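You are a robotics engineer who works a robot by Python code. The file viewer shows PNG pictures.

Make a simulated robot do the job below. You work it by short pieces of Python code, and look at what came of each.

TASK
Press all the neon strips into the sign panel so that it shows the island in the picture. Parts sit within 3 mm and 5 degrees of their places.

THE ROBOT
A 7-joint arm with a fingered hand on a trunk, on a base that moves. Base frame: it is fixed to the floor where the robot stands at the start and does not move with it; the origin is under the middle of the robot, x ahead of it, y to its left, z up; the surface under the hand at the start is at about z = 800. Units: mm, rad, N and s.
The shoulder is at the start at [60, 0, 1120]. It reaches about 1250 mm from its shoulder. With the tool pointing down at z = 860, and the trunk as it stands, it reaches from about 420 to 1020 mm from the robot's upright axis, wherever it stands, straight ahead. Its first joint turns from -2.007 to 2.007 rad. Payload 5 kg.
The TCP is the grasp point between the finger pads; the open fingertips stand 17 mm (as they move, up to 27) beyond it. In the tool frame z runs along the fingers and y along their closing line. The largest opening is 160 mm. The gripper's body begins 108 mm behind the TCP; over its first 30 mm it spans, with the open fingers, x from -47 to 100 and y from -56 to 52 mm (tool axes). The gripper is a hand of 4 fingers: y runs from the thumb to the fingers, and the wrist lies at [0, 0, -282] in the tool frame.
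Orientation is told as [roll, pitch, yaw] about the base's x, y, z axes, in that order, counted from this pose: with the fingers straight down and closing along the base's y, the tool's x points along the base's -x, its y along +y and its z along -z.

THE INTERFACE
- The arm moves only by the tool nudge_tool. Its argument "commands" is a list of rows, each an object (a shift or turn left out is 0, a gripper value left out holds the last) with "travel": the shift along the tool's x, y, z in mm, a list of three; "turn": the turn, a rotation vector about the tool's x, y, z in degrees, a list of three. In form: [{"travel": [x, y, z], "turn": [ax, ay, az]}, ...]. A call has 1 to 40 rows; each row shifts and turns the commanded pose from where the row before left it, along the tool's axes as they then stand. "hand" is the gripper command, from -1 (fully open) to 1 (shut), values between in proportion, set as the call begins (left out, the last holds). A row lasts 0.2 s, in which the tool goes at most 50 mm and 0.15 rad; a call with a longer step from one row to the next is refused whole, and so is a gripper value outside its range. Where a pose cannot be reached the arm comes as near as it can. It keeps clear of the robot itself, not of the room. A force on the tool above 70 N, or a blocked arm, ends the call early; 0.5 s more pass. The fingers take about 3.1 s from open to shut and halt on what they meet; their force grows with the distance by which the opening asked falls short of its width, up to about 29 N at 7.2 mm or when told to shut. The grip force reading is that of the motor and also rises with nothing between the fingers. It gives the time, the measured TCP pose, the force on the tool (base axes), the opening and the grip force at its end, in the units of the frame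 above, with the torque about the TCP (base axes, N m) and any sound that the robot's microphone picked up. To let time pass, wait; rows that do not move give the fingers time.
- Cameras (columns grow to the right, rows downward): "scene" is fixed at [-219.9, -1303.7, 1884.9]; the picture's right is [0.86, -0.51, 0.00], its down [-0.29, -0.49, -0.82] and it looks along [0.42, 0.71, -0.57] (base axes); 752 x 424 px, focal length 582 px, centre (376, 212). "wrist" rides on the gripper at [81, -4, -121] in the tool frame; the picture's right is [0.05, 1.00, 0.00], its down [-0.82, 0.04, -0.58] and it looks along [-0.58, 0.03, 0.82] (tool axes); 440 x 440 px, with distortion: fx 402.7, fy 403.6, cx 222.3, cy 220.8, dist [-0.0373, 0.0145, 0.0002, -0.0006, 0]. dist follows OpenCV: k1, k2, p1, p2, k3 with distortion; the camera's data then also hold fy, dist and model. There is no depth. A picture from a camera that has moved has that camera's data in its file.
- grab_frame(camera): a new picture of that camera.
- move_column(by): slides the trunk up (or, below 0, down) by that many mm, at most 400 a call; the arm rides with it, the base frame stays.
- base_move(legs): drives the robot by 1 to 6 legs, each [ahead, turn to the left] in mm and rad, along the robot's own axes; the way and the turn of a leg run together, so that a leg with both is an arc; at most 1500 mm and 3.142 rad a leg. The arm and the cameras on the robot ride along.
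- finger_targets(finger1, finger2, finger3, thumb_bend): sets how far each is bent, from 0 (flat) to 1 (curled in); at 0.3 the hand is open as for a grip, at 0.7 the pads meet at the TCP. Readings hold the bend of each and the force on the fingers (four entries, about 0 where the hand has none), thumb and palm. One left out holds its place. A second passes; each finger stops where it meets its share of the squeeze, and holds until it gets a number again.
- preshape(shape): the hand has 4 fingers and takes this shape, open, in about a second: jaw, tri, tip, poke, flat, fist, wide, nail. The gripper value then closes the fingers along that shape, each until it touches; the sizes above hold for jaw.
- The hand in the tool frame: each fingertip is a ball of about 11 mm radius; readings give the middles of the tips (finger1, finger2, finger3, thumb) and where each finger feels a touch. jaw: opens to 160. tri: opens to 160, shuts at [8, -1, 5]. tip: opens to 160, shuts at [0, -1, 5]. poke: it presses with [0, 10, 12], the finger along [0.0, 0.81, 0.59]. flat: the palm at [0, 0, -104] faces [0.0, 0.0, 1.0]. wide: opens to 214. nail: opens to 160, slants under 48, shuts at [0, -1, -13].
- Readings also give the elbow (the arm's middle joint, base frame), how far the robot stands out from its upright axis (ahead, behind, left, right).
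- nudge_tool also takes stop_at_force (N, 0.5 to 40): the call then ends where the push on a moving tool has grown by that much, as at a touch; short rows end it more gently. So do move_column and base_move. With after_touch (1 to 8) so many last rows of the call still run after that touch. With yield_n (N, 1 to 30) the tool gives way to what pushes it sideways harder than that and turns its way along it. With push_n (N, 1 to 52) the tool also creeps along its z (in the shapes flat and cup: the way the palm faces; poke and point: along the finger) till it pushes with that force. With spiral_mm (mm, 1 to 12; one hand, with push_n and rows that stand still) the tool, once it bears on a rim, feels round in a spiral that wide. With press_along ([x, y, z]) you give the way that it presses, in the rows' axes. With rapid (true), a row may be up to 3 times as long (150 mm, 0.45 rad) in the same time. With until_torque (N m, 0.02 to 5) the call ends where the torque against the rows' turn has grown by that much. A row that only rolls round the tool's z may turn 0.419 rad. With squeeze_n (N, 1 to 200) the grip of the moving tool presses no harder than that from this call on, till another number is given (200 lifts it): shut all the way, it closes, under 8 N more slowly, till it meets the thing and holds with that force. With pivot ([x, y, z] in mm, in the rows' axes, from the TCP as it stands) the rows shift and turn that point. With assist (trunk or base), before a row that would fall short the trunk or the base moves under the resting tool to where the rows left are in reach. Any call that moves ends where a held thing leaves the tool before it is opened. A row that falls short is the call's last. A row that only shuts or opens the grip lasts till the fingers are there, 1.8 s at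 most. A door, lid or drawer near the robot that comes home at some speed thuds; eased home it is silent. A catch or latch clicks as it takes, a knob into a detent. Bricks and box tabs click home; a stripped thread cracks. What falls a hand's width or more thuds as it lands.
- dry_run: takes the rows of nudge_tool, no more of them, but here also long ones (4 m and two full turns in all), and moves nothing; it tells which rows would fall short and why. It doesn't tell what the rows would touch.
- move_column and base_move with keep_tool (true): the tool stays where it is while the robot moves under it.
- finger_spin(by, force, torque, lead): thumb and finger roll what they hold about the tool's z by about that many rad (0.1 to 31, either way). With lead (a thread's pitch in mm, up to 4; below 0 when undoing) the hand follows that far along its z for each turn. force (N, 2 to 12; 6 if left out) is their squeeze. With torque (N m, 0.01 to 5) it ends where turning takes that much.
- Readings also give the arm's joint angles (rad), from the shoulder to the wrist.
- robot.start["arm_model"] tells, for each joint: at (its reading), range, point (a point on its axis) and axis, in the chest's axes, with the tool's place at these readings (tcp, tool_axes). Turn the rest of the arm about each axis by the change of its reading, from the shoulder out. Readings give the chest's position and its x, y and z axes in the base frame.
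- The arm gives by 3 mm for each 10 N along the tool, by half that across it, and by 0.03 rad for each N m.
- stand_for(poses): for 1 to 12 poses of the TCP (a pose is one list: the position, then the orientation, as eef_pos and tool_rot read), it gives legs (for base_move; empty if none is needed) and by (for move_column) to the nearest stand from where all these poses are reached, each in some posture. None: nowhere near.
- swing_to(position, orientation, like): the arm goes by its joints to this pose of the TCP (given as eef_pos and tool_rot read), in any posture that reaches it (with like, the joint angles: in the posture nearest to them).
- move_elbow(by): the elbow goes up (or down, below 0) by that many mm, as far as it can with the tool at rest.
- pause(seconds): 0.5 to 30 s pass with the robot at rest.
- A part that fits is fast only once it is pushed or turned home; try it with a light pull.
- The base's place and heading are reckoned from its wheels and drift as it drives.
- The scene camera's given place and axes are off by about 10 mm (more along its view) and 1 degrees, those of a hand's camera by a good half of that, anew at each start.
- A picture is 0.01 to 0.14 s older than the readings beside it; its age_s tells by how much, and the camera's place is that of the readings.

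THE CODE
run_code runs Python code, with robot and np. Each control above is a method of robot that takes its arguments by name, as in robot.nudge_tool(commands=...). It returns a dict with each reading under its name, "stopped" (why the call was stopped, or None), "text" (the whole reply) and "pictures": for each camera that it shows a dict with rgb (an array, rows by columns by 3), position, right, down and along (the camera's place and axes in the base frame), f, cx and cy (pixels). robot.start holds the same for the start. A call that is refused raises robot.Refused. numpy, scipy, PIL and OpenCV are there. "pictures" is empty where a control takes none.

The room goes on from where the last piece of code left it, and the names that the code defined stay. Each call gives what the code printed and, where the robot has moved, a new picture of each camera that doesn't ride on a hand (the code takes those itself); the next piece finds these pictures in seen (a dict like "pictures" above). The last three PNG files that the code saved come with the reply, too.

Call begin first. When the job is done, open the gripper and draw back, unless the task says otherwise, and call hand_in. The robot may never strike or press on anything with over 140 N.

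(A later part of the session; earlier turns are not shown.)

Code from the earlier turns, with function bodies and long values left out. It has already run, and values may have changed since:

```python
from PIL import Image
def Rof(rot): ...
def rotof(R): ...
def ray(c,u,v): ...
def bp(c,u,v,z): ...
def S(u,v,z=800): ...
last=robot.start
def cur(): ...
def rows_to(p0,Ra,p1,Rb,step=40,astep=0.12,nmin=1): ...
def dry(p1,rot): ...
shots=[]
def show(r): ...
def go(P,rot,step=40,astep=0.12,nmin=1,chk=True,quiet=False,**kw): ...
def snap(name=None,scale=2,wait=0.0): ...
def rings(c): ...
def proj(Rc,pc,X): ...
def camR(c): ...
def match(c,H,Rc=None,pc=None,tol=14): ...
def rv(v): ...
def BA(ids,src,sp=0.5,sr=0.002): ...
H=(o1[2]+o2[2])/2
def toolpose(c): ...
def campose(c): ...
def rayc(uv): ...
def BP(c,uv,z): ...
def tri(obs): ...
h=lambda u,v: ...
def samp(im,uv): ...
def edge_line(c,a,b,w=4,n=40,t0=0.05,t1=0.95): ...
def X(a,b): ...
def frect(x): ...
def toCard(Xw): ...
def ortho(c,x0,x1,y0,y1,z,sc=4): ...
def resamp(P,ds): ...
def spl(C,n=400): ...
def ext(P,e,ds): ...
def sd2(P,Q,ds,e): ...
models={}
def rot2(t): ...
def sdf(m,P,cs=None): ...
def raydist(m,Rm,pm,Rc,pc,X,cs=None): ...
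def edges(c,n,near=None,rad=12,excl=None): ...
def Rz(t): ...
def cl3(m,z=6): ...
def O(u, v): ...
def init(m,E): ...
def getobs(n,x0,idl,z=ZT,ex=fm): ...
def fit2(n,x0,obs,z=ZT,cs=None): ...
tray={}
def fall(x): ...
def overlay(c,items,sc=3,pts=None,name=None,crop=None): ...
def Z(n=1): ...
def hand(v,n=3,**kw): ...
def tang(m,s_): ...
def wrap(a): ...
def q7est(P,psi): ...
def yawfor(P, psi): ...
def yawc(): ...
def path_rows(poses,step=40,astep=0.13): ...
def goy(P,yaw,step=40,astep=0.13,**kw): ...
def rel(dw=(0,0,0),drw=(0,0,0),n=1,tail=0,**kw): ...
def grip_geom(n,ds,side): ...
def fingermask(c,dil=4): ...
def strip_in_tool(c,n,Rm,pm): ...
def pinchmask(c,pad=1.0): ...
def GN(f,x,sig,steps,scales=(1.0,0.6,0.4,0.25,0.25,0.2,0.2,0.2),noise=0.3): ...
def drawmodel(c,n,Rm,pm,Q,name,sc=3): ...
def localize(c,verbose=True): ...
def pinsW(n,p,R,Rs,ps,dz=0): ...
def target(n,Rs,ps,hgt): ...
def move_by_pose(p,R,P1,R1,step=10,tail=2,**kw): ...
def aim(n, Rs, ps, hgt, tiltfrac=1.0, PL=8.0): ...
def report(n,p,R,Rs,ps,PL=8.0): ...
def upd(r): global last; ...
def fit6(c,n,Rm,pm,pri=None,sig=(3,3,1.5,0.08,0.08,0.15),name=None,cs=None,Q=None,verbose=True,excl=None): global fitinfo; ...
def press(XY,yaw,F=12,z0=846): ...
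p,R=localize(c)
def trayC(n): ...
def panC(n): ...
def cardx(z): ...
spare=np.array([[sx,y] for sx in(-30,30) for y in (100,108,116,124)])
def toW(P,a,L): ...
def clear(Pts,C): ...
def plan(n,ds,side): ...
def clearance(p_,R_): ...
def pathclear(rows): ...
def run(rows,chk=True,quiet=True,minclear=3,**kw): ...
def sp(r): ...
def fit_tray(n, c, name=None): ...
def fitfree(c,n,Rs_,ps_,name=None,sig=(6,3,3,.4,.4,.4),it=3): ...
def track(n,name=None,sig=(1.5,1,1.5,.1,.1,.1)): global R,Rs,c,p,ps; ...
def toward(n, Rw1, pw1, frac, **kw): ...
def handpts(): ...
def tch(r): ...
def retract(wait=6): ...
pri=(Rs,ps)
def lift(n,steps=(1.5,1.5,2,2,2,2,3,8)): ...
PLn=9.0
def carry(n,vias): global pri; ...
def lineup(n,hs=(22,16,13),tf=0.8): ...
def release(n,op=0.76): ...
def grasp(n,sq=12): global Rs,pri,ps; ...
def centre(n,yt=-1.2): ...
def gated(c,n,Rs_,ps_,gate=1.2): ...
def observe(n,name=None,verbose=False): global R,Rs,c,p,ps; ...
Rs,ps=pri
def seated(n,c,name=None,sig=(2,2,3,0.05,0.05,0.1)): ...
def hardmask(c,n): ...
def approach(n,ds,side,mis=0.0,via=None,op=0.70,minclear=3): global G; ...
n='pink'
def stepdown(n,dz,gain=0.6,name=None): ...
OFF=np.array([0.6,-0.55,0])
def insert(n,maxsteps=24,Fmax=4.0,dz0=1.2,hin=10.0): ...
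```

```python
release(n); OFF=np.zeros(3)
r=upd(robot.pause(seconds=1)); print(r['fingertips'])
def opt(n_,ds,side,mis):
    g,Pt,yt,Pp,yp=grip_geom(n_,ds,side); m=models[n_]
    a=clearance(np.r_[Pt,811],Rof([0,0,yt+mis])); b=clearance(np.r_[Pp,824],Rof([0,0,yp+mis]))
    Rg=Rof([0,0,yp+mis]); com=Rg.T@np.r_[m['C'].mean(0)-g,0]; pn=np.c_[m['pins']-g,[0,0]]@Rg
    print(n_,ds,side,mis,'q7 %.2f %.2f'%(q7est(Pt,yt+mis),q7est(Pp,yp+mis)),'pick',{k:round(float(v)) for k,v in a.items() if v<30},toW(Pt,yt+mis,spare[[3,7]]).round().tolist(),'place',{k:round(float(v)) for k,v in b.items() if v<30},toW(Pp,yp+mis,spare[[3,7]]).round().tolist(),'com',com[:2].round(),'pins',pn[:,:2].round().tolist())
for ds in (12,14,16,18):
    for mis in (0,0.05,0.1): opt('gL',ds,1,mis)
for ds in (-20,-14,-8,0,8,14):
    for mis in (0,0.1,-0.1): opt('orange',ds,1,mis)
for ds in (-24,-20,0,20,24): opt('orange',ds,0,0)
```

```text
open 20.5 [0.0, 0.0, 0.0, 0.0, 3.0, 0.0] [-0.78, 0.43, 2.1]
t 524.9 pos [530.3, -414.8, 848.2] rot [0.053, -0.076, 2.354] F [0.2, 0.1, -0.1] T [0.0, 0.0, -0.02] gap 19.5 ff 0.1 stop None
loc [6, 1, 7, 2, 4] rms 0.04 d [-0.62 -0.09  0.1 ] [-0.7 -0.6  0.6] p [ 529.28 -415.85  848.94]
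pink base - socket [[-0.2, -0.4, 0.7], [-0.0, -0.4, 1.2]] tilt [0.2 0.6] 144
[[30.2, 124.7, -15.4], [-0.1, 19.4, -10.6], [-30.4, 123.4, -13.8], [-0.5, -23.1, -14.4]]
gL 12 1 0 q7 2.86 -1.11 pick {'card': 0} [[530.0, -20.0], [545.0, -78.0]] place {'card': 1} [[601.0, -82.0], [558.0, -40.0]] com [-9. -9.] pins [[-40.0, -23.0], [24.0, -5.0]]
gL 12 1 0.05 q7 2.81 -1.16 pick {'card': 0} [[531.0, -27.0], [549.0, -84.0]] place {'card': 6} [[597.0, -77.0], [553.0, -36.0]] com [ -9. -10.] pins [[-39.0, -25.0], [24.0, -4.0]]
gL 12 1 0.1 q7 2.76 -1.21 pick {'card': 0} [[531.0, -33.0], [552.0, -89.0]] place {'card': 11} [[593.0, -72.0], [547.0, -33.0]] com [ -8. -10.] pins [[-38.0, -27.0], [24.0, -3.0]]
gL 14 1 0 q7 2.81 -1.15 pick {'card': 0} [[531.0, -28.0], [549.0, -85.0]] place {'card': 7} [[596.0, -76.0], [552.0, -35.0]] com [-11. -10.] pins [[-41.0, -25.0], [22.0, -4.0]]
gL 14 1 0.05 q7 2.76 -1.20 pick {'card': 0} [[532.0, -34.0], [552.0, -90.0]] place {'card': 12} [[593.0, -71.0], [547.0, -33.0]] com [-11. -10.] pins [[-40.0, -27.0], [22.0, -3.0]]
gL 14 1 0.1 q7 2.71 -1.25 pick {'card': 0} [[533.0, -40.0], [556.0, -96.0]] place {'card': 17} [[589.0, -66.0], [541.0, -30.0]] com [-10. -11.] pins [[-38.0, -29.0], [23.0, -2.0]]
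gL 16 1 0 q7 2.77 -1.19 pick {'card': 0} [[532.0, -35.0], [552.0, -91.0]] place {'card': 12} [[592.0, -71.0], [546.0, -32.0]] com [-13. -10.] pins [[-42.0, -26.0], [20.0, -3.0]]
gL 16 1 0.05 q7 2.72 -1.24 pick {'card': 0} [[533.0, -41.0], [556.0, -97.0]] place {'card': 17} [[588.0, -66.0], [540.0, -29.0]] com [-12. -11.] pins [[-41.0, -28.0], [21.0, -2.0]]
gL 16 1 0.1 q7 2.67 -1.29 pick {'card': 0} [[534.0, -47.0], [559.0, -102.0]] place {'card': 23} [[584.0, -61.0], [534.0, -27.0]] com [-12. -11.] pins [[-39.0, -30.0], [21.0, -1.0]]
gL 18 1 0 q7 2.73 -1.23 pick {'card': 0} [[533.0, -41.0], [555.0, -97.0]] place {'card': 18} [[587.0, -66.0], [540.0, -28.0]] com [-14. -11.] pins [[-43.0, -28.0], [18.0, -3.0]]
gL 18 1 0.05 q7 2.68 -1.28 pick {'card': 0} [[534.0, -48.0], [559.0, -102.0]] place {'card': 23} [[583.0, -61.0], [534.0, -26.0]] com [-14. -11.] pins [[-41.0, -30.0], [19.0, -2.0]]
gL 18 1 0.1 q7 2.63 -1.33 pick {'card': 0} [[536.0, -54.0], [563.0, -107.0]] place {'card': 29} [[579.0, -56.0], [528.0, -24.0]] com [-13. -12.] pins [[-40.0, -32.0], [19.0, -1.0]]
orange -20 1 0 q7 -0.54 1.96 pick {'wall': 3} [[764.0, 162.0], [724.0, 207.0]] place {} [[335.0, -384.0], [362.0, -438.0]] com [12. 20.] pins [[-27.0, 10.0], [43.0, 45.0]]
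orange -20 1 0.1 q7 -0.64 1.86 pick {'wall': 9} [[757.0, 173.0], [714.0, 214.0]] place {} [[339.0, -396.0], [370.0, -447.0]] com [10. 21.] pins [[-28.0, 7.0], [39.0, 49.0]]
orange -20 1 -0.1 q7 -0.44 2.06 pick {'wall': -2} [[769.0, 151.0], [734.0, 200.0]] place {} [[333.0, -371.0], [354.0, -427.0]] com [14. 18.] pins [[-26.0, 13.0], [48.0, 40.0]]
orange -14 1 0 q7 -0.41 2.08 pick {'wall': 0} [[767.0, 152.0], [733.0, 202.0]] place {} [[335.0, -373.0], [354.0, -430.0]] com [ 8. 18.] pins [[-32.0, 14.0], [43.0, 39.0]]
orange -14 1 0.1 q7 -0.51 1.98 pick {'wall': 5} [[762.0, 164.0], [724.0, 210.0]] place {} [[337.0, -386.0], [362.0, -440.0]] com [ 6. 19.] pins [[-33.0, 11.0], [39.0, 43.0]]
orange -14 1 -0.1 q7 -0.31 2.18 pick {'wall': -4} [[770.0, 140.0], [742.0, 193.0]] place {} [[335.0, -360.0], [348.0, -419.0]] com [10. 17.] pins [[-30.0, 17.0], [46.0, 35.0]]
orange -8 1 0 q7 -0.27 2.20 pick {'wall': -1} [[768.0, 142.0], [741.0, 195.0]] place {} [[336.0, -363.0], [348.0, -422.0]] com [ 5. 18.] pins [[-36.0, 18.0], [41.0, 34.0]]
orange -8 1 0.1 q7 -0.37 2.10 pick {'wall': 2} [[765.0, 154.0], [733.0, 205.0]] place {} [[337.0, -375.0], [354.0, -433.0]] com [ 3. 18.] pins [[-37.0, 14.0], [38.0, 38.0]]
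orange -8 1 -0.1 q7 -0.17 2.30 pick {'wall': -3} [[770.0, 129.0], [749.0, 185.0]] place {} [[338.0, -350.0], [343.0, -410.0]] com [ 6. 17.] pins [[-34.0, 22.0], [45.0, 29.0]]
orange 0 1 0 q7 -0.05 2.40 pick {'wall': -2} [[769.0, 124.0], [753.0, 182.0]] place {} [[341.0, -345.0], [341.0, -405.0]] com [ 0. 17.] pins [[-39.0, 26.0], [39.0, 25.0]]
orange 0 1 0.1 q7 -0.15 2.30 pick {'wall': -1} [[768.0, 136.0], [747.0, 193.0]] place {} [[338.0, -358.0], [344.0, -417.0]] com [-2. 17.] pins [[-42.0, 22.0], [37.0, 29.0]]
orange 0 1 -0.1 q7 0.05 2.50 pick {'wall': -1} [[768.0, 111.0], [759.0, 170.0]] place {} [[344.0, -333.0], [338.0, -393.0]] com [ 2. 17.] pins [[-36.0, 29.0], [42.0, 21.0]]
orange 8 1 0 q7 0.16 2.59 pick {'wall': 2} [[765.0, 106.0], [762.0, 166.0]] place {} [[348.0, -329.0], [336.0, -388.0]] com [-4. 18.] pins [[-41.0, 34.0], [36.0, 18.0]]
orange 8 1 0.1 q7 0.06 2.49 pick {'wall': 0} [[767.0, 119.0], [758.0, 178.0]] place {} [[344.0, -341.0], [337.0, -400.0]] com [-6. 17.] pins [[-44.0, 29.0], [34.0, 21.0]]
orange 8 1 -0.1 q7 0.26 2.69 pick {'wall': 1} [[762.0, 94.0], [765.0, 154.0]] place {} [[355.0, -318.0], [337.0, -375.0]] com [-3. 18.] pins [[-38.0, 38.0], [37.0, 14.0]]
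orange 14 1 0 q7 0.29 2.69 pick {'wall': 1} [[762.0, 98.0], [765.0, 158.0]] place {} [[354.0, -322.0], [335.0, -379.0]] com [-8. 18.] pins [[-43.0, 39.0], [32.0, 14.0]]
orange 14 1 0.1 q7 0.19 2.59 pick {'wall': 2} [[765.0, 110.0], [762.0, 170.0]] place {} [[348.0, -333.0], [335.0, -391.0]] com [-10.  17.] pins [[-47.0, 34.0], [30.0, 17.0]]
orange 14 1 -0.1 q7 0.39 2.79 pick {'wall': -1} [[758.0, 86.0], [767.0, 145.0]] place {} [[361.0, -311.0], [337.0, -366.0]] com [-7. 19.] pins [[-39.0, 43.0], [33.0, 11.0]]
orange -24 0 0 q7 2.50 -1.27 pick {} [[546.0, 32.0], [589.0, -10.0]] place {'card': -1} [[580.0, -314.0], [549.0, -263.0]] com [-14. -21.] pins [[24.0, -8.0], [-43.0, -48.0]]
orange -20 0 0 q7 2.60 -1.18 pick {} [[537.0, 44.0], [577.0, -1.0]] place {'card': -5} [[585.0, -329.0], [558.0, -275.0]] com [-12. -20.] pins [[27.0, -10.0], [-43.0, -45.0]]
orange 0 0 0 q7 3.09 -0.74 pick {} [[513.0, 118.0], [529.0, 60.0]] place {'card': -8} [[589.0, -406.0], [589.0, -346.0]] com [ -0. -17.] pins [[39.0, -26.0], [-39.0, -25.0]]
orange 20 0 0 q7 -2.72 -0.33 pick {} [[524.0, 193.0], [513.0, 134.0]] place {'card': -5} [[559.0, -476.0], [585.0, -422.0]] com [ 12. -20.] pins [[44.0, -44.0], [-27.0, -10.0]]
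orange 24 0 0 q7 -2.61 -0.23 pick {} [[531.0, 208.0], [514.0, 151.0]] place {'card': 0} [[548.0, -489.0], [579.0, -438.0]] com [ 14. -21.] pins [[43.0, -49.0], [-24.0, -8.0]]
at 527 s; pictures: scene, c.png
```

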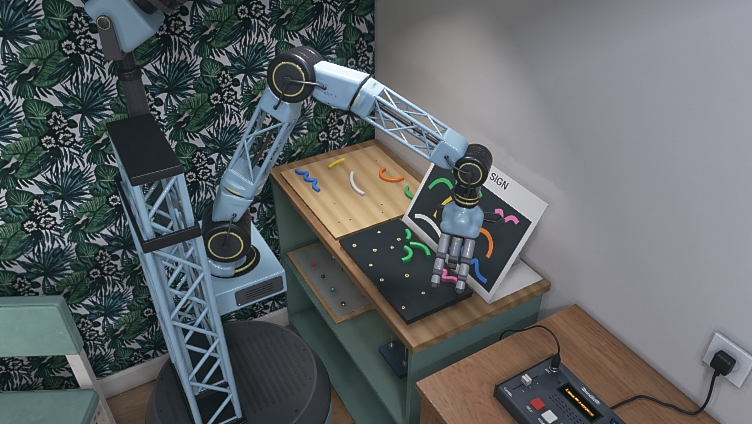

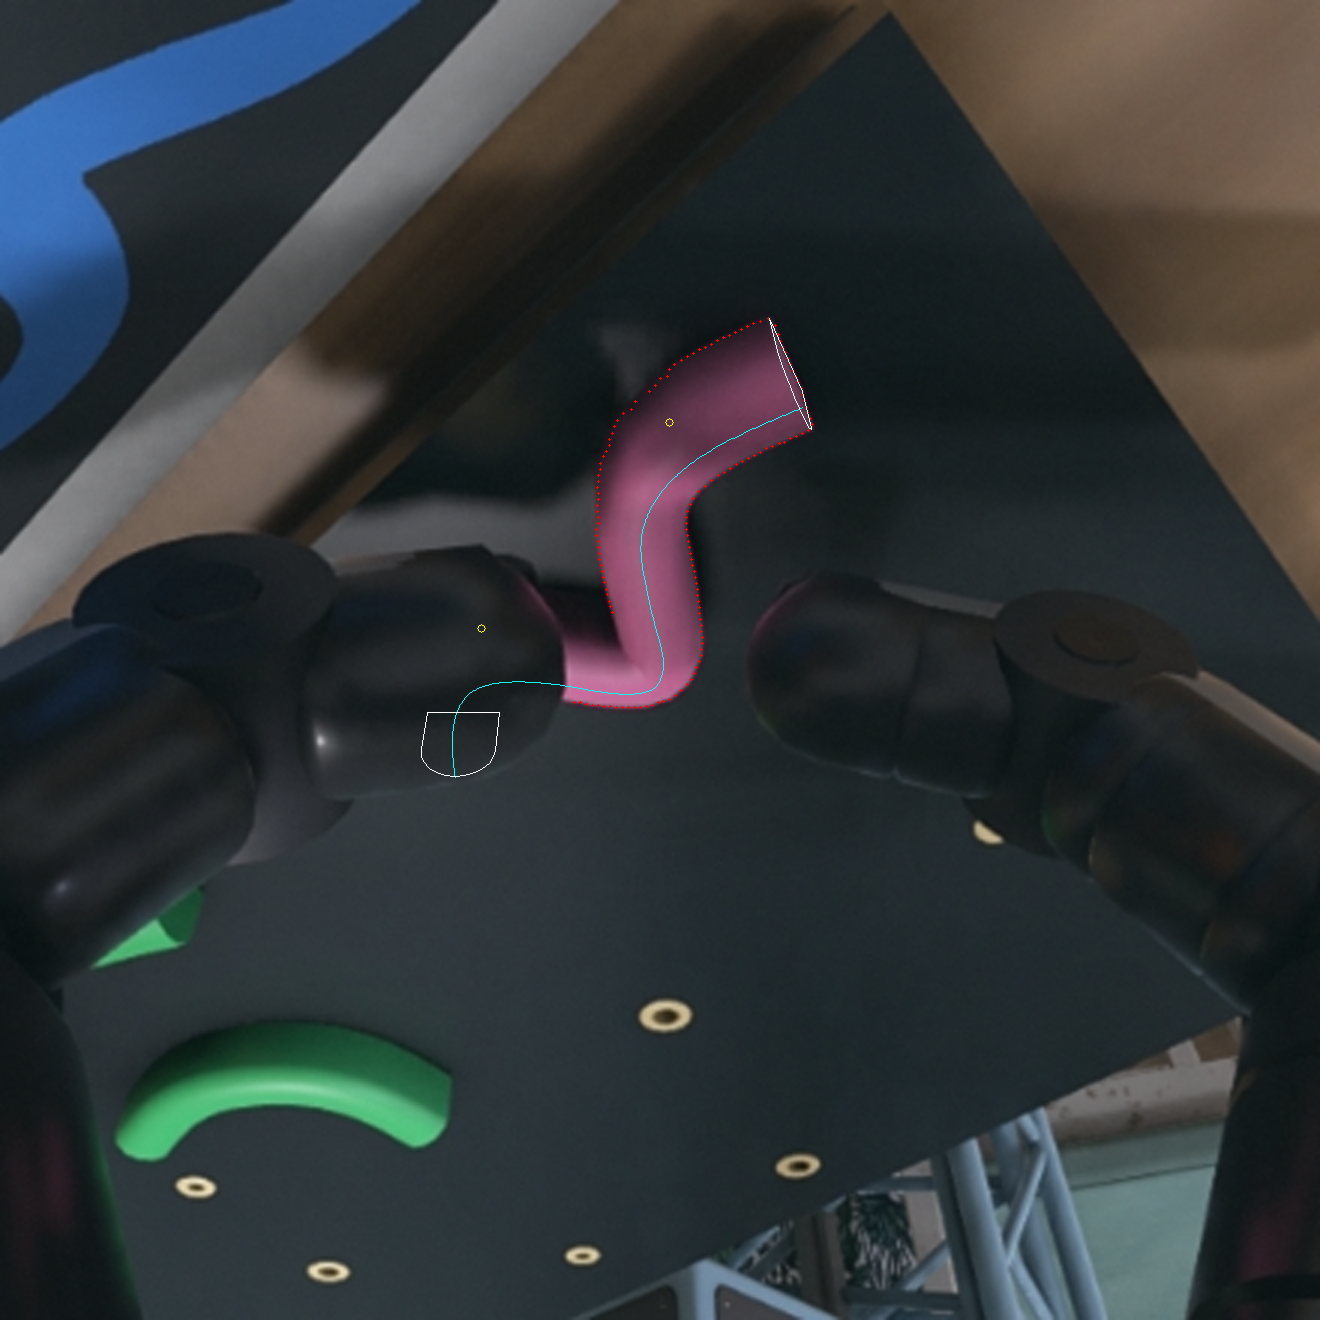

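```python
PC=np.array([0,-1.1,-12.5])
def Rt(yaw,tilt): return Rof([0,0,yaw])@rv([0,np.radians(tilt[1]),0])@rv([-np.radians(tilt[0]),0,0])
def griperr(n,name=None):
    c=shots[snap()]; x,Rs_,ps_=fit_tray(n,c,name); p_,R_=toolpose(c); e=(R_@(Rs_@np.r_[G['g'],12]+ps_-PC)); return e,p_,R_,x
def approach(n,ds,side,mis=0.0,via=None,op=0.70,minclear=3,tilt=(3,0),zh=870):
    global G
    if last['shape']!='nail': upd(robot.preshape(shape='nail')); hand(op,n=12)
    else: hand(op,n=3)
    g,Pt,yt,Pp,yp=grip_geom(n,ds,side); G=dict(n=n,g=g,yp=yp+mis,yt=yt+mis,ds=ds,side=side,mis=mis,tilt=tilt)
    R1=Rt(yt+mis,tilt); off=(R1@PC)[:2]
    goy(via,yt+mis); run(path_rows([(via,R1)]))
    run(path_rows([(np.r_[Pt-off,zh],R1)],step=20),quiet=False,minclear=minclear,stop_at_force=4)
    assert not last['stopped']
    c=shots[snap(wait=0.5)]; x,_,_=fit_tray(n,c,'b'); print('tray',tray[n][1].round(3),x.round(3),fitinfo['N'],fitinfo['med'].round(2))
    x[2]=tray[n][1][2]+wrap(x[2]-tray[n][1][2]); assert np.abs(x-tray[n][1])[:2].max()<3
    tray[n]=(0,(x+tray[n][1])/2)
    g,Pt,yt,Pp,yp=grip_geom(n,ds,side); R1=Rt(yt+mis,tilt)
    run(path_rows([(np.r_[Pt-off,836],R1)],step=8),minclear=minclear,stop_at_force=3); assert not last['stopped']; rel(tail=1)
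    for z in (829,820,815):
        e,p_,R_,x=griperr(n); d=e*0.6; d[2]=z-p_[2]; r=rel(d,n=4,tail=2,stop_at_force=3)
        print('grip err',e.round(1),r['eef_pos'],r.get('mean force'),r['finger forces'],r['stopped'] or '')
        if r['stopped']: break
    e,p_,R_,x=griperr(n,'a'); print('grip err',e.round(1),{k:round(float(v)) for k,v in clearance(*cur()).items()},last['joint angles'][6])
def centre(n):
    for k in range(4):
        e,p_,R_,x=griperr(n); yv=R_[:,1]*[1,1,0]; print('grip err',e.round(1),round(e@yv,1))
        if abs(e@yv)<0.5: break
        rel(yv*(e@yv)*0.6,n=1,tail=3)
g,Pt,yt,Pp,yp=grip_geom('gL',14,1)
for z in (811,850,870): print(z,clearance(np.r_[Pt,z],Rt(yt,(3.5,12))))
print('place',clearance(np.r_[Pp,824],Rt(yp,(3.5,12))),clearance(np.r_[Pp,864],Rt(yp,(3.5,12))))
print((np.array(last['fingertips'])@Rt(yt,(3.5,12)).T+np.r_[Pt,812]).round())
n='gL'
goy([500,-300,905],-3.9); goy([520,0,905],-4.2)
approach(n,14,1,via=[620,50,890],tilt=(3.5,12))
```

```text
811 {'wall': np.float64(43.260354232753116), 'lwall': np.float64(321.5957982449047), 'card': np.float64(0.0)}
850 {'wall': np.float64(43.260354232753116), 'lwall': np.float64(321.5957982449047), 'card': np.float64(2.2795147696311253)}
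870 {'wall': np.float64(43.260354232753116), 'lwall': np.float64(321.5957982449047), 'card': np.float64(8.954512032762366)}
place {'wall': np.float64(168.44152931980443), 'lwall': np.float64(451.2137669815962), 'card': np.float64(3.1598495562249695)} {'wall': np.float64(168.44152931980443), 'lwall': np.float64(451.2137669815962), 'card': np.float64(9.460135340239525)}
[[548. -80. 841.]
 [640. -23. 823.]
 [532. -23. 827.]
 [680. -10. 825.]]
DRY: would fall short: row 2 (row 2: the arm would meet the robot's body; short by 1.0 mm and 0.07 rad; another posture of the arm reaches the last pose; with assist the robot looks for a place from which the rows are in reach)
fingertips at the last pose, as now bent (base frame): [[508.0, -8.0, 918.0], [598.0, 48.0, 902.0], [492.0, 48.0, 904.0], [643.0, 62.0, 902.0]]
Traceback (most recent call last):
  File "code62", line 36, in <module>
    approach(n,14,1,via=[620,50,890],tilt=(3.5,12))
    ~~~~~~~~^^^^^^^^^^^^^^^^^^^^^^^^^^^^^^^^^^^^^^^
  File "code62", line 12, in approach
    goy(via,yt+mis); run(path_rows([(via,R1)]))
                     ~~~^^^^^^^^^^^^^^^^^^^^^^^
  File "code38", line 32, in run
    if not t.startswith('every row'): print('DRY:',t); raise RuntimeError('unreachable')
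                                                       ^^^^^^^^^^^^^^^^^^^^^^^^^^^^^^^^^
RuntimeError: unreachable
at 532 s; pictures: scene
```

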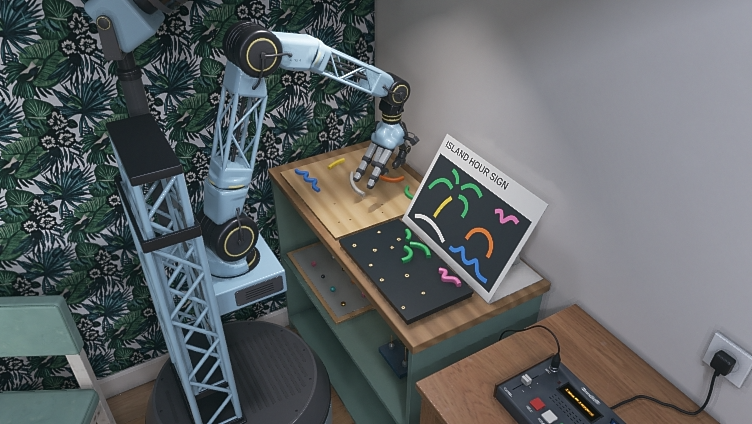

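```python
print(last['text'])
hp=handpts()
for tl in ((3.5,12),(3.5,16),(0,0)):
    W=hp[:,:3]@Rt(yt,tl).T+np.r_[Pt,811]
    print(tl,[(hp[k].round().tolist(),W[k].round().tolist(),round(cardx(W[k,2]))) for k in range(len(W)) if W[k,1]-hp[k,3]<-82])
sc_=robot.grab_frame(camera='scene')['pictures']['scene']['rgb']
Image.fromarray(sc_[70:240,340:500]).resize((1120,1190),Image.LANCZOS).save('a.png')
for tl in ((3.5,12),(3.5,16),(0,12),(0,0)):
    for P in ([620,50,890],np.r_[Pt,870],np.r_[Pt,811]):
        print(tl,P,robot.dry_run(commands=path_rows([(P,Rt(yt,tl))]))['text'].split('\n')[0])
```

```text
clock: 532.1
eef_pos: [620.4, 48.9, 892.3]
tool_rot: [0.002, -0.001, 1.864]
contact_force: [0.5, 0.1, -0.2]
torque: [0.0, -0.02, 0.0]
finger_gap: 21.9
finger_force: 0.1
shape: nail
bend: [0.02, 0.7, 0.02, 0.54]
finger forces: [0.0, 0.0, 0.0, 0.0, 0.0, 0.1]
fingertips: [[30.2, 124.7, -15.4], [0.7, 23.0, -10.4], [-29.7, 123.0, -12.8], [-0.1, -25.4, -14.4]]
joint angles: [-0.222, 0.216, -0.152, 1.909, 0.037, 1.021, 2.901]
elbow: [204.7, 26.1, 1377.3]
joints allow a turn about the tool's z of: [0.175, -5.934]
trunk travel left (down, up): [-256.0, 734.0]
robot x, y, heading: [0.6, -2.8, -0.001]
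stands out: [711.0, 310.0, 350.0, 350.0]
chest position: [-0.5, 0.1, 900.0]
chest axes: [[1.0, -0.0001, 0.0001], [0.0001, 1.0, 0.0], [-0.0001, 0.0, 1.0]]
(3.5, 12) [([30.0, 125.0, -15.0, 12.0], [548.0, -80.0, 840.0], 593), ([102.0, -25.0, -105.0, 0.0], [711.0, -86.0, 933.0], 647), ([102.0, 20.0, -105.0, 0.0], [668.0, -99.0, 936.0], 648), ([102.0, 20.0, -150.0, 0.0], [668.0, -89.0, 980.0], 674)]
(3.5, 16) [([30.0, 125.0, -15.0, 12.0], [547.0, -78.0, 841.0], 594), ([102.0, 20.0, -105.0, 0.0], [666.0, -90.0, 941.0], 651)]
(0, 0) [([30.0, 125.0, -15.0, 12.0], [548.0, -85.0, 826.0], 586), ([30.0, 93.0, -62.0, 13.0], [578.0, -76.0, 873.0], 612), ([50.0, 57.0, -108.0, 0.0], [618.0, -85.0, 919.0], 639), ([102.0, -25.0, -105.0, 0.0], [712.0, -111.0, 916.0], 637), ([102.0, -25.0, -150.0, 0.0], [712.0, -111.0, 961.0], 663), ([102.0, 20.0, -105.0, 0.0], [669.0, -124.0, 916.0], 637), ([102.0, 20.0, -150.0, 0.0], [669.0, -124.0, 961.0], 663)]
(3.5, 12) [620, 50, 890] would fall short: row 2 (row 2: the arm would meet the robot's body; short by 1.0 mm and 0.07 rad; another posture of the arm reaches the last pose; with assist the robot looks for a place from which the rows are in reach)
(3.5, 12) [658.50320069 -20.24284054 870.        ] every row is in reach
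(3.5, 12) [658.50320069 -20.24284054 811.        ] every row is in reach
(3.5, 16) [620, 50, 890] would fall short: row 2, 3 (row 2: the arm would meet the robot's body; short by 0.0 mm and 0.052 rad; another posture of the arm reaches the last pose; with assist the robot looks for a place from which the rows are in reach)
(3.5, 16) [658.50320069 -20.24284054 870.        ] every row is in reach
(3.5, 16) [658.50320069 -20.24284054 811.        ] every row is in reach
(0, 12) [620, 50, 890] would fall short: row 2 (row 2: the arm would meet the robot's body; short by 1.0 mm and 0.07 rad; another posture of the arm reaches the last pose; with assist the robot looks for a place from which the rows are in reach)
(0, 12) [658.50320069 -20.24284054 870.        ] every row is in reach
(0, 12) [658.50320069 -20.24284054 811.        ] every row is in reach
(0, 0) [620, 50, 890] every row is in reach
(0, 0) [658.50320069 -20.24284054 870.        ] every row is in reach
(0, 0) [658.50320069 -20.24284054 811.        ] every row is in reach
at 532 s; pictures: scene, a.png
```

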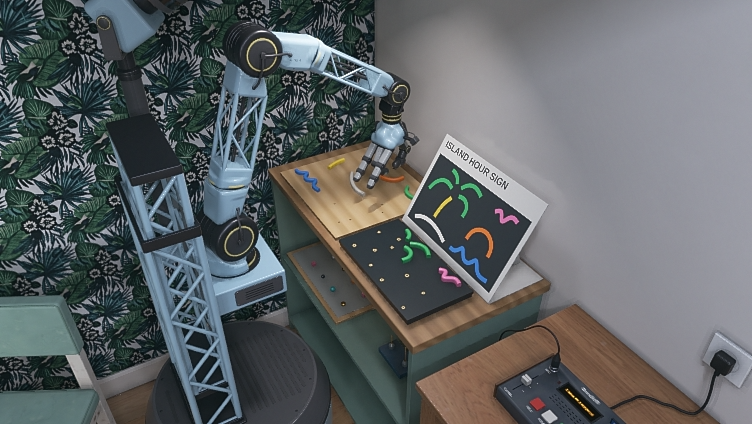

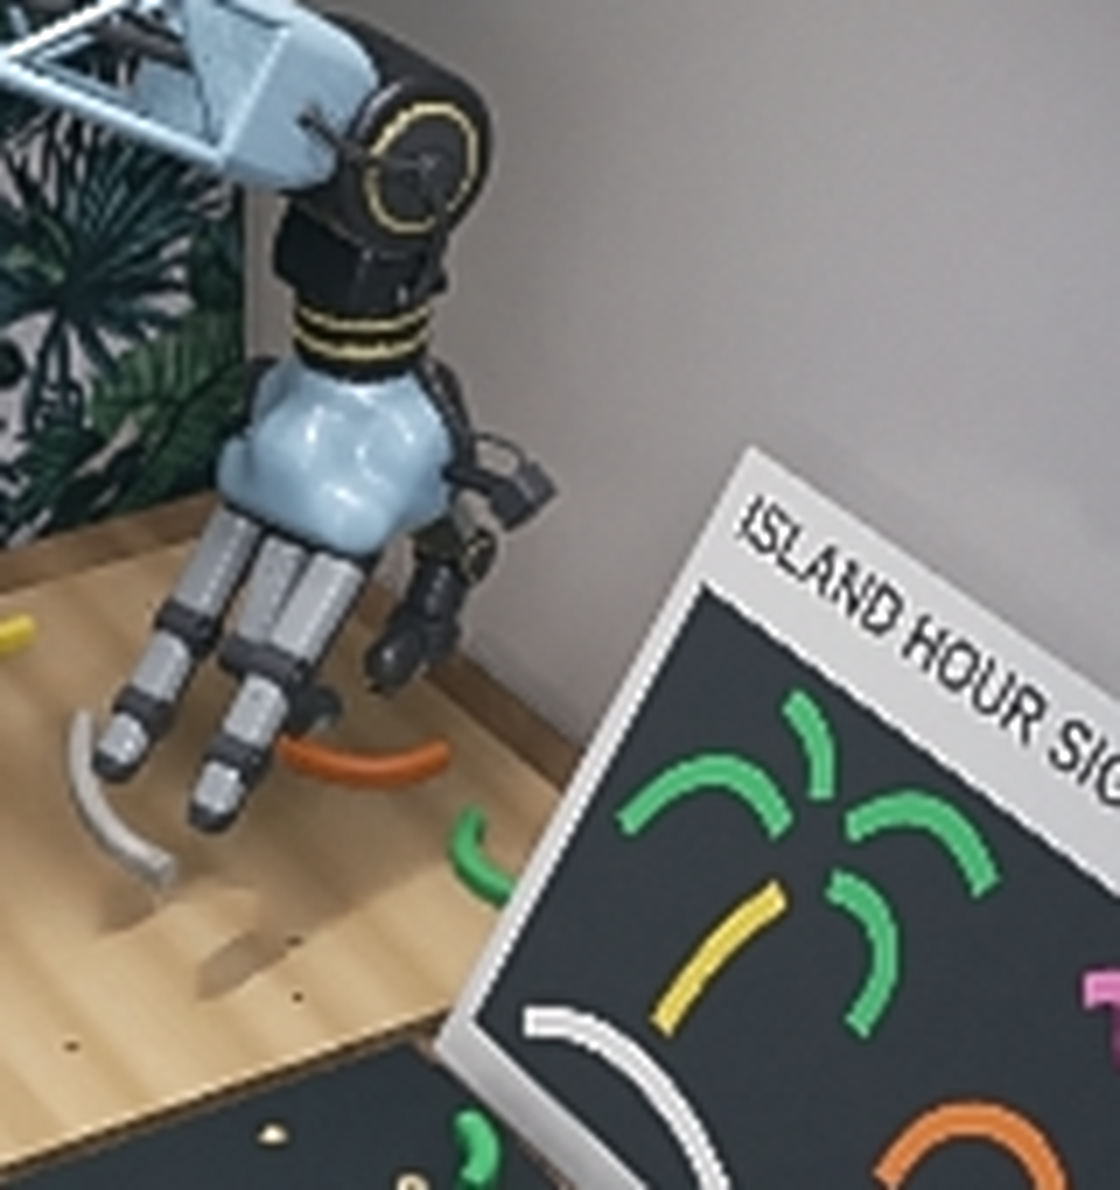

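```python
def handpts():
    T=np.array(last['fingertips']); P=[]
    for k in (0,1,2):
        P.append(np.r_[T[k],11.5]); P.append(np.r_[(T[k]+[T[k][0],50,-108])/2+[0,6 if T[k][1]>90 else 25,0],13])
    P.append(np.r_[T[3],13]); P.append(np.r_[T[3]+[0,-28,-22],15]); P.append([0,min(-62,T[3][1]-20),-70,17])
    for x_ in(-50,50):
        for y_ in(-57,57): P.append([x_,y_,-108,0])
    for y_ in(-23,15):
        P+= [[95,y_,-110,0],[104,y_,-128,0],[85,y_,-150,0]]
    P.append([-75,0,-170,15]); P.append([0,0,-282,55])
    return np.array(P,float)
def approach(n,ds,side,mis=0.0,via=None,op=0.70,minclear=3,tilt=(3,0),zh=870):
    global G
    if last['shape']!='nail': upd(robot.preshape(shape='nail')); hand(op,n=12)
    else: hand(op,n=3)
    g,Pt,yt,Pp,yp=grip_geom(n,ds,side); G=dict(n=n,g=g,yp=yp+mis,yt=yt+mis,ds=ds,side=side,mis=mis,tilt=tilt)
    R1=Rt(yt+mis,tilt); off=(R1@PC)[:2]
    if via is not None: goy(via,yt+mis)
    run(path_rows([(np.r_[Pt-off,zh],R1)],step=15,astep=0.06),quiet=False,minclear=minclear,stop_at_force=4)
    assert not last['stopped']
    c=shots[snap(wait=0.5)]; x,_,_=fit_tray(n,c,'b'); print('tray',tray[n][1].round(3),x.round(3),fitinfo['N'],fitinfo['med'].round(2))
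    x[2]=tray[n][1][2]+wrap(x[2]-tray[n][1][2]); assert np.abs(x-tray[n][1])[:2].max()<3
    tray[n]=(0,(x+tray[n][1])/2)
    g,Pt,yt,Pp,yp=grip_geom(n,ds,side); R1=Rt(yt+mis,tilt)
    run(path_rows([(np.r_[Pt-off,836],R1)],step=8),minclear=minclear,stop_at_force=3); assert not last['stopped']; rel(tail=1)
    for z in (829,820,815):
        e,p_,R_,x=griperr(n); d=e*0.6; d[2]=z-p_[2]; r=rel(d,n=4,tail=2,stop_at_force=3)
        print('grip err',e.round(1),r['eef_pos'],r.get('mean force'),r['finger forces'],r['stopped'] or '')
        if r['stopped']: break
    e,p_,R_,x=griperr(n,'a'); print('grip err',e.round(1),{k:round(float(v)) for k,v in clearance(*cur()).items()},last['joint angles'][6])
R1=Rt(yt,(4,15)); print(clearance(np.r_[Pt-(R1@PC)[:2],812],R1))
approach(n,14,1,tilt=(4,15),zh=880)
```

```text
{'wall': np.float64(44.597157514840205), 'lwall': np.float64(316.8203661350408), 'card': np.float64(5.122755171901872)}
t 536.5 pos [656.9, -21.9, 879.1] rot [0.067, 0.26, 1.87] F [0.6, -0.4, 0.2] T [0.03, 0.02, -0.01] gap 21.9 ff 0.0 stop None
  clear {'wall': 44.6, 'lwall': 287.0, 'card': 15.5} q7 3.009
tray [669.676  -7.034   2.613] [669.218  -6.993   2.611] 148 0.07
grip err [  0.3   1.5 -25. ] [656.8, -23.3, 828.4] [-0.4, 0.42, -0.11] [0.0, 0.1, 0.0, 0.0, 0.0, 0.0] 
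grip err [  0.3   0.1 -16.3] [656.7, -23.7, 819.6] [0.26, 0.0, -0.29] [0.0, 0.0, 0.0, 0.0, 0.1, 0.1] 
grip err [ 0.5  0.1 -8. ] [655.7, -23.2, 816.4] [0.13, -0.22, -0.34] [0.1, 0.0, 0.0, 0.1, 0.0, 0.0] 
grip err [ 0.4  0.6 -4.9] {'wall': 46, 'lwall': 316, 'card': 6} 2.986
at 544 s; pictures: scene, b.png, a.png
```

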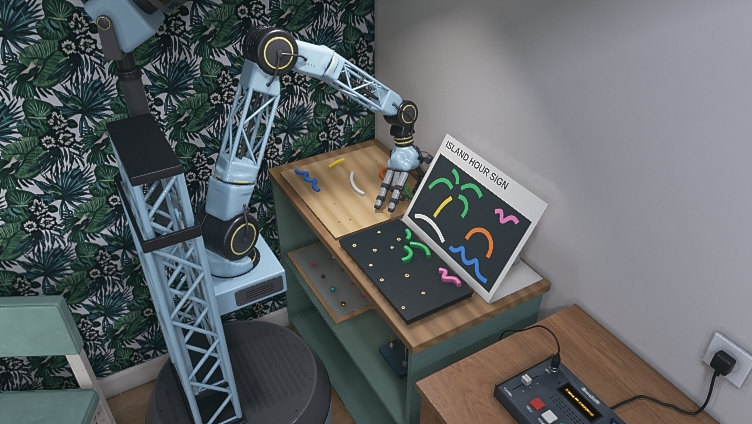

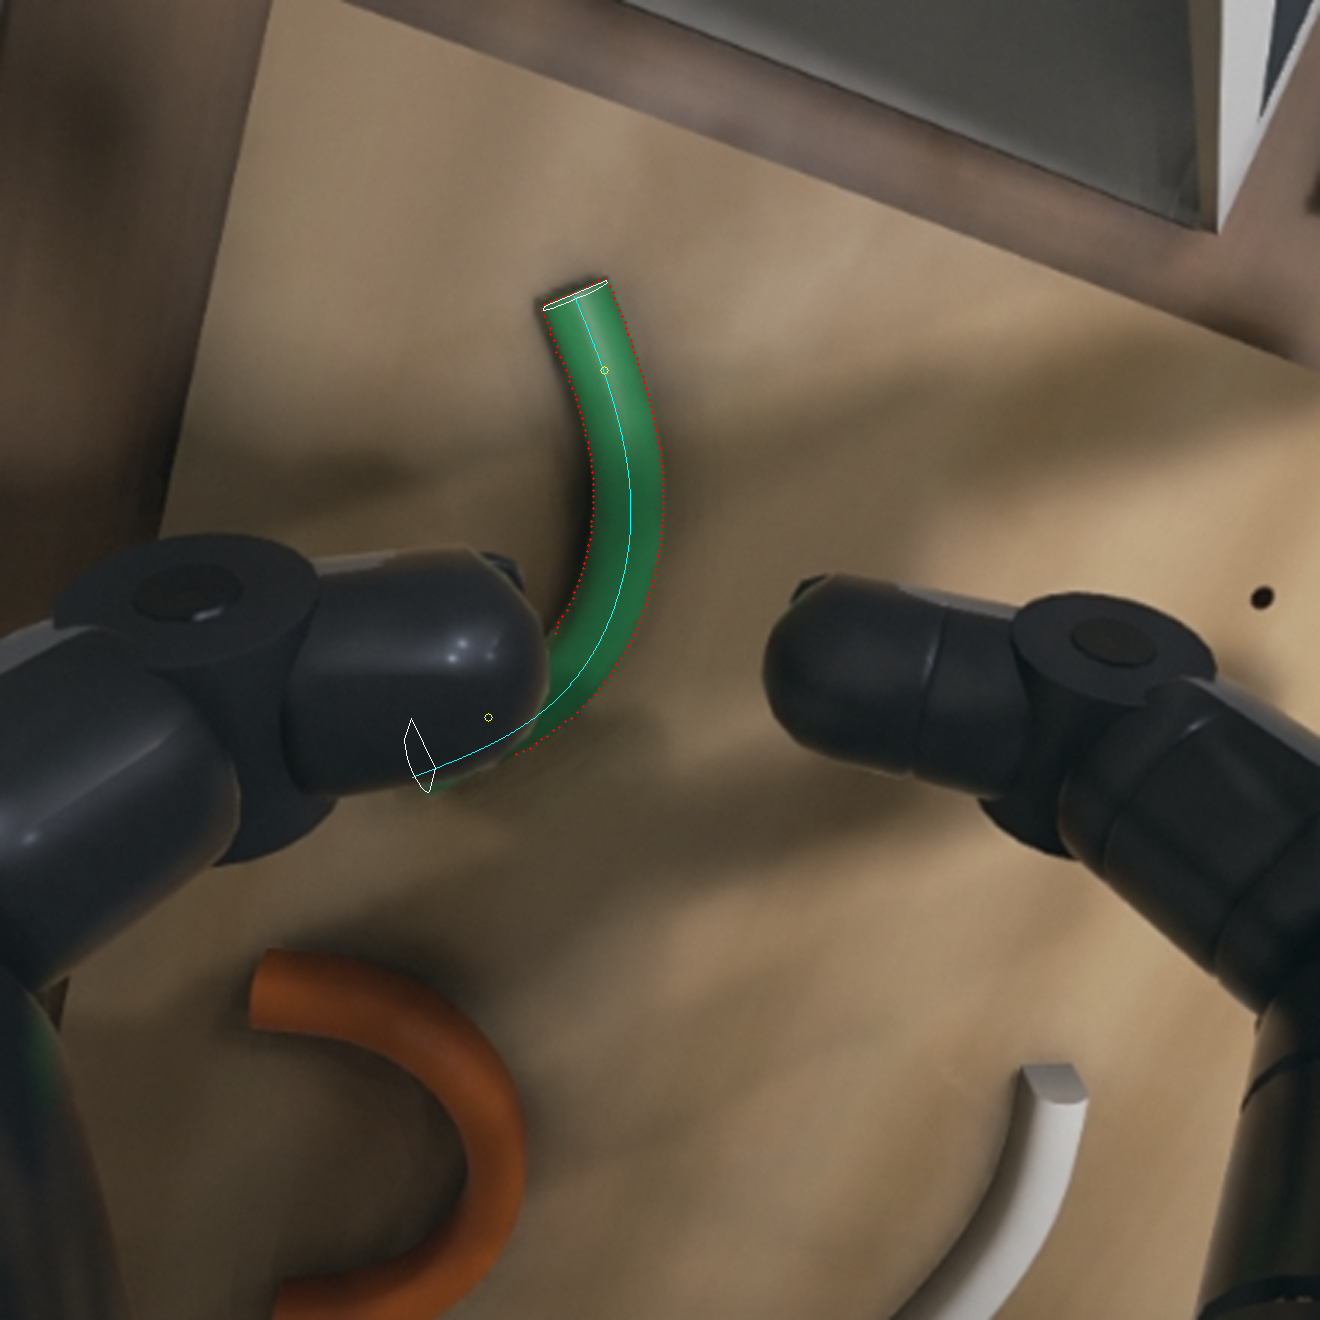

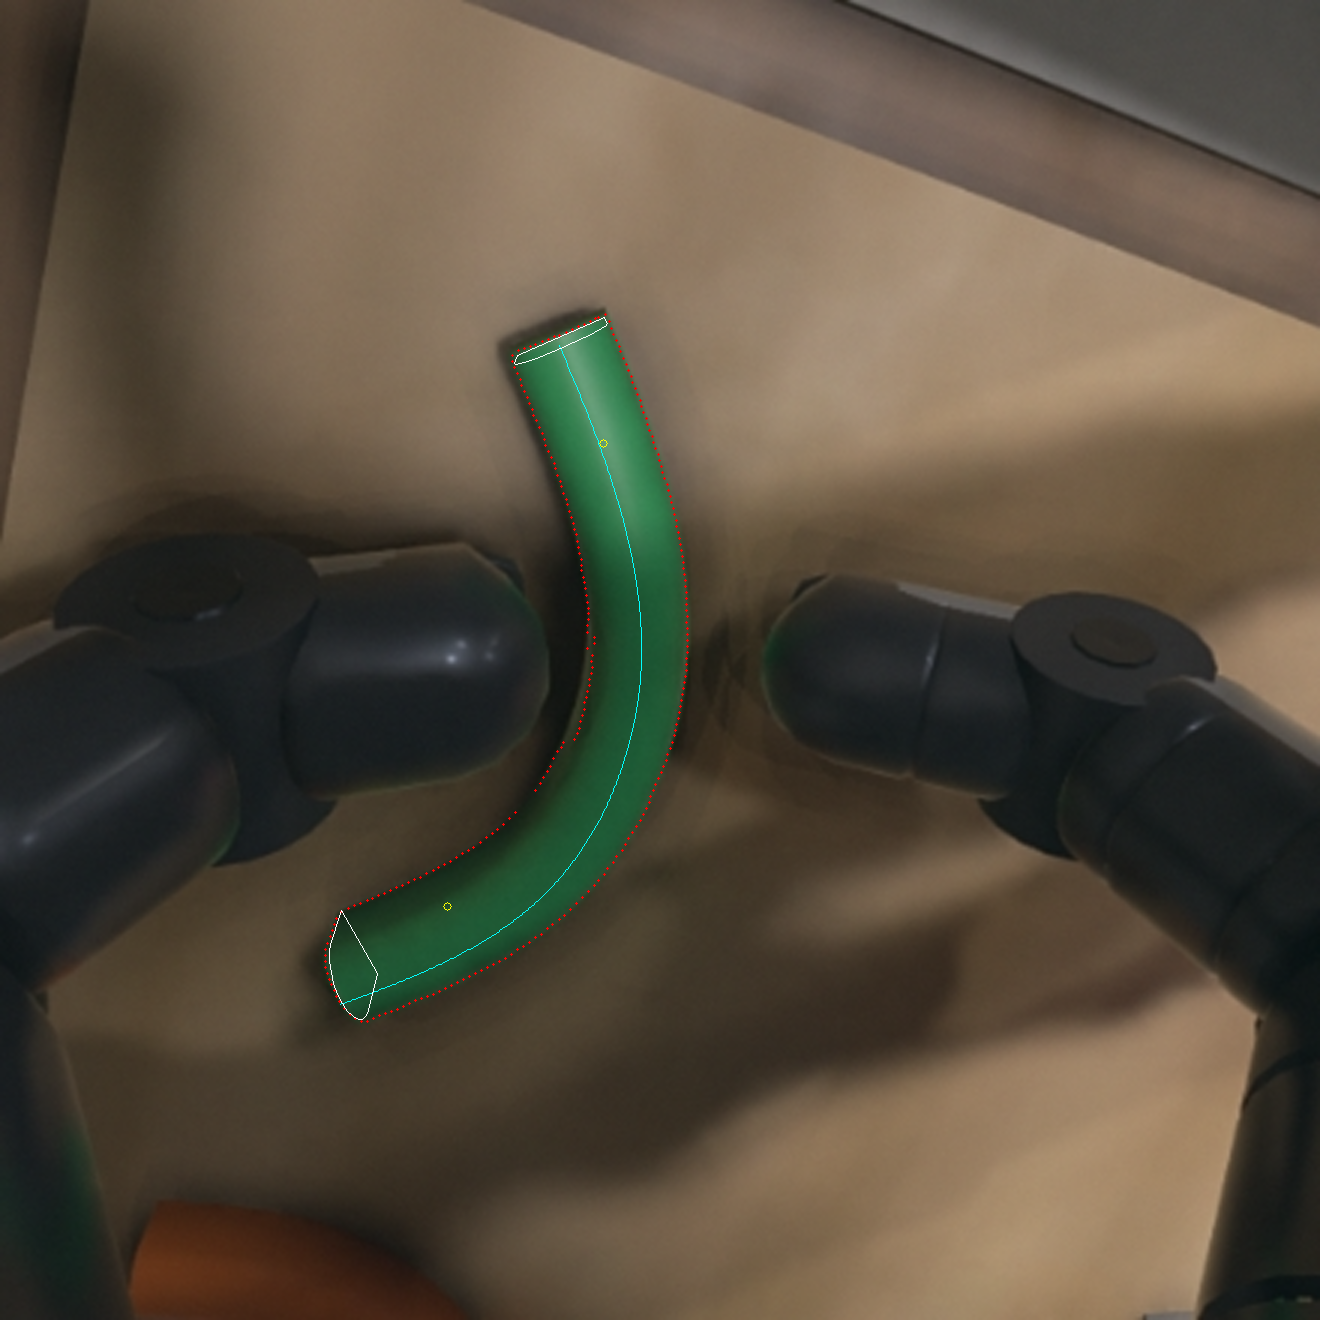

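```python
def grasp(n,sq=12):
    global pri,Rs,ps
    r=rel((0,0,-8),n=8,stop_at_force=2.0); print('touch',r['eef_pos'],r['contact_force'],r['finger forces'],tch(r))
    assert r['stopped']
    for s_ in (5,sq):
        r=hand(1,n=4,squeeze_n=s_); print(s_,r['eef_pos'],r['mean force'],r['finger forces'],r['finger_gap'],r['finger_force'],tch(r))
    retract()
    c=shots[snap()]; x,Rs,ps=fit_tray(n,c); pri=(Rs,ps); track(n)
    return lift(n)
centre(n); ok=grasp(n); print(ok,tch(last))
```

```text
grip err [ 0.4  0.6 -4.8] -0.6
grip err [-0.6  0.2 -3.4] 0.5
touch [657.4, -21.6, 813.5] [0.2, 0.0, 0.9] [0.0, 0.1, 0.0, 0.1, 0.6, 0.0]  [-, -, -, [-7.5, -24.9, -2.3]]
5 [656.3, -21.9, 813.9] [-0.19, -0.08, 1.17] [0.1, 3.8, 3.3, 0.0, 4.0, 0.1] 5.3 4.9  [-, [0.3, 4.0, -5.5], [-33.0, 111.4, 3.0], [2.4, -8.5, -4.7]]
12 [657.3, -23.9, 814.3] [-0.62, -0.43, 3.15] [0.0, 4.3, 2.8, 0.1, 3.7, 0.1] 5.3 5.3  [-, [0.4, 3.4, -5.7], [-32.3, 111.0, 3.7], [2.8, -8.2, -5.3]]
spare [30.2, 126.3, -15.4] [-30.2, 119.6, -10.3] [-0.08, 0.22, 1.84] [0.0, 5.1, 0.0, 0.1, 4.5, 0.0]  [-, [0.1, 3.7, -6.4], -, [3.1, -7.7, -5.3]]
base [[670.4, 26.3, 812.2], [668.0, -40.1, 813.2]] tips [[670.6, 26.2], [668.2, -40.2]] tilt [-1.3  0.8] F [-0.08, 0.22, 1.84] [0.0, 5.1, 0.0, 0.1, 4.5, 0.0] med 0.05 
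base [[670.7, 26.7, 812.1], [668.4, -39.7, 815.1]] tips [[671.2, 26.3], [668.9, -40.0]] tilt [-3.4  2.7] F [-0.33, -0.11, 0.04] [0.0, 4.3, 0.0, 0.0, 3.6, 0.1] med 0.06 
base [[670.8, 26.2, 813.5], [668.8, -40.0, 818.9]] tips [[671.1, 25.5], [669.1, -40.7]] tilt [-2.4  4.8] F [-0.71, 0.18, -0.13] [0.1, 4.2, 0.1, 0.1, 3.5, 0.0] med 0.05 
base [[671.3, 26.2, 812.9], [669.2, -39.9, 819.9]] tips [[671.6, 25.3], [669.5, -40.7]] tilt [-1.9  6.1] F [-0.6, 1.14, -0.27] [0.0, 4.1, 0.0, 0.1, 4.0, 0.0] med 0.06 
base [[670.6, 27.1, 813.4], [667.5, -39.0, 820.0]] tips [[670.7, 26.3], [667.7, -39.8]] tilt [-1.1  5.7] F [0.07, -0.22, -0.17] [0.0, 3.7, 0.0, 0.0, 3.4, 0.0] med 0.06 
base [[670.7, 26.4, 813.8], [666.8, -39.5, 821.1]] tips [[670.8, 25.5], [666.9, -40.4]] tilt [-0.8  6.4] F [0.14, 2.74, -1.19] [0.1, 3.5, 0.0, 0.0, 4.9, 0.0] med 0.06 
base [[670.2, 26.8, 812.6], [666.5, -38.9, 821.4]] tips [[670.2, 25.7], [666.5, -40.0]] tilt [0.3 7.6] F [-0.02, 1.97, -0.82] [0.0, 3.7, 0.0, 0.0, 4.3, 0.0] med 0.08 
halt
False  [-, [0.9, 3.4, -2.7], -, [7.6, -8.2, -1.7]]
at 564 s; pictures: scene, a.png
```

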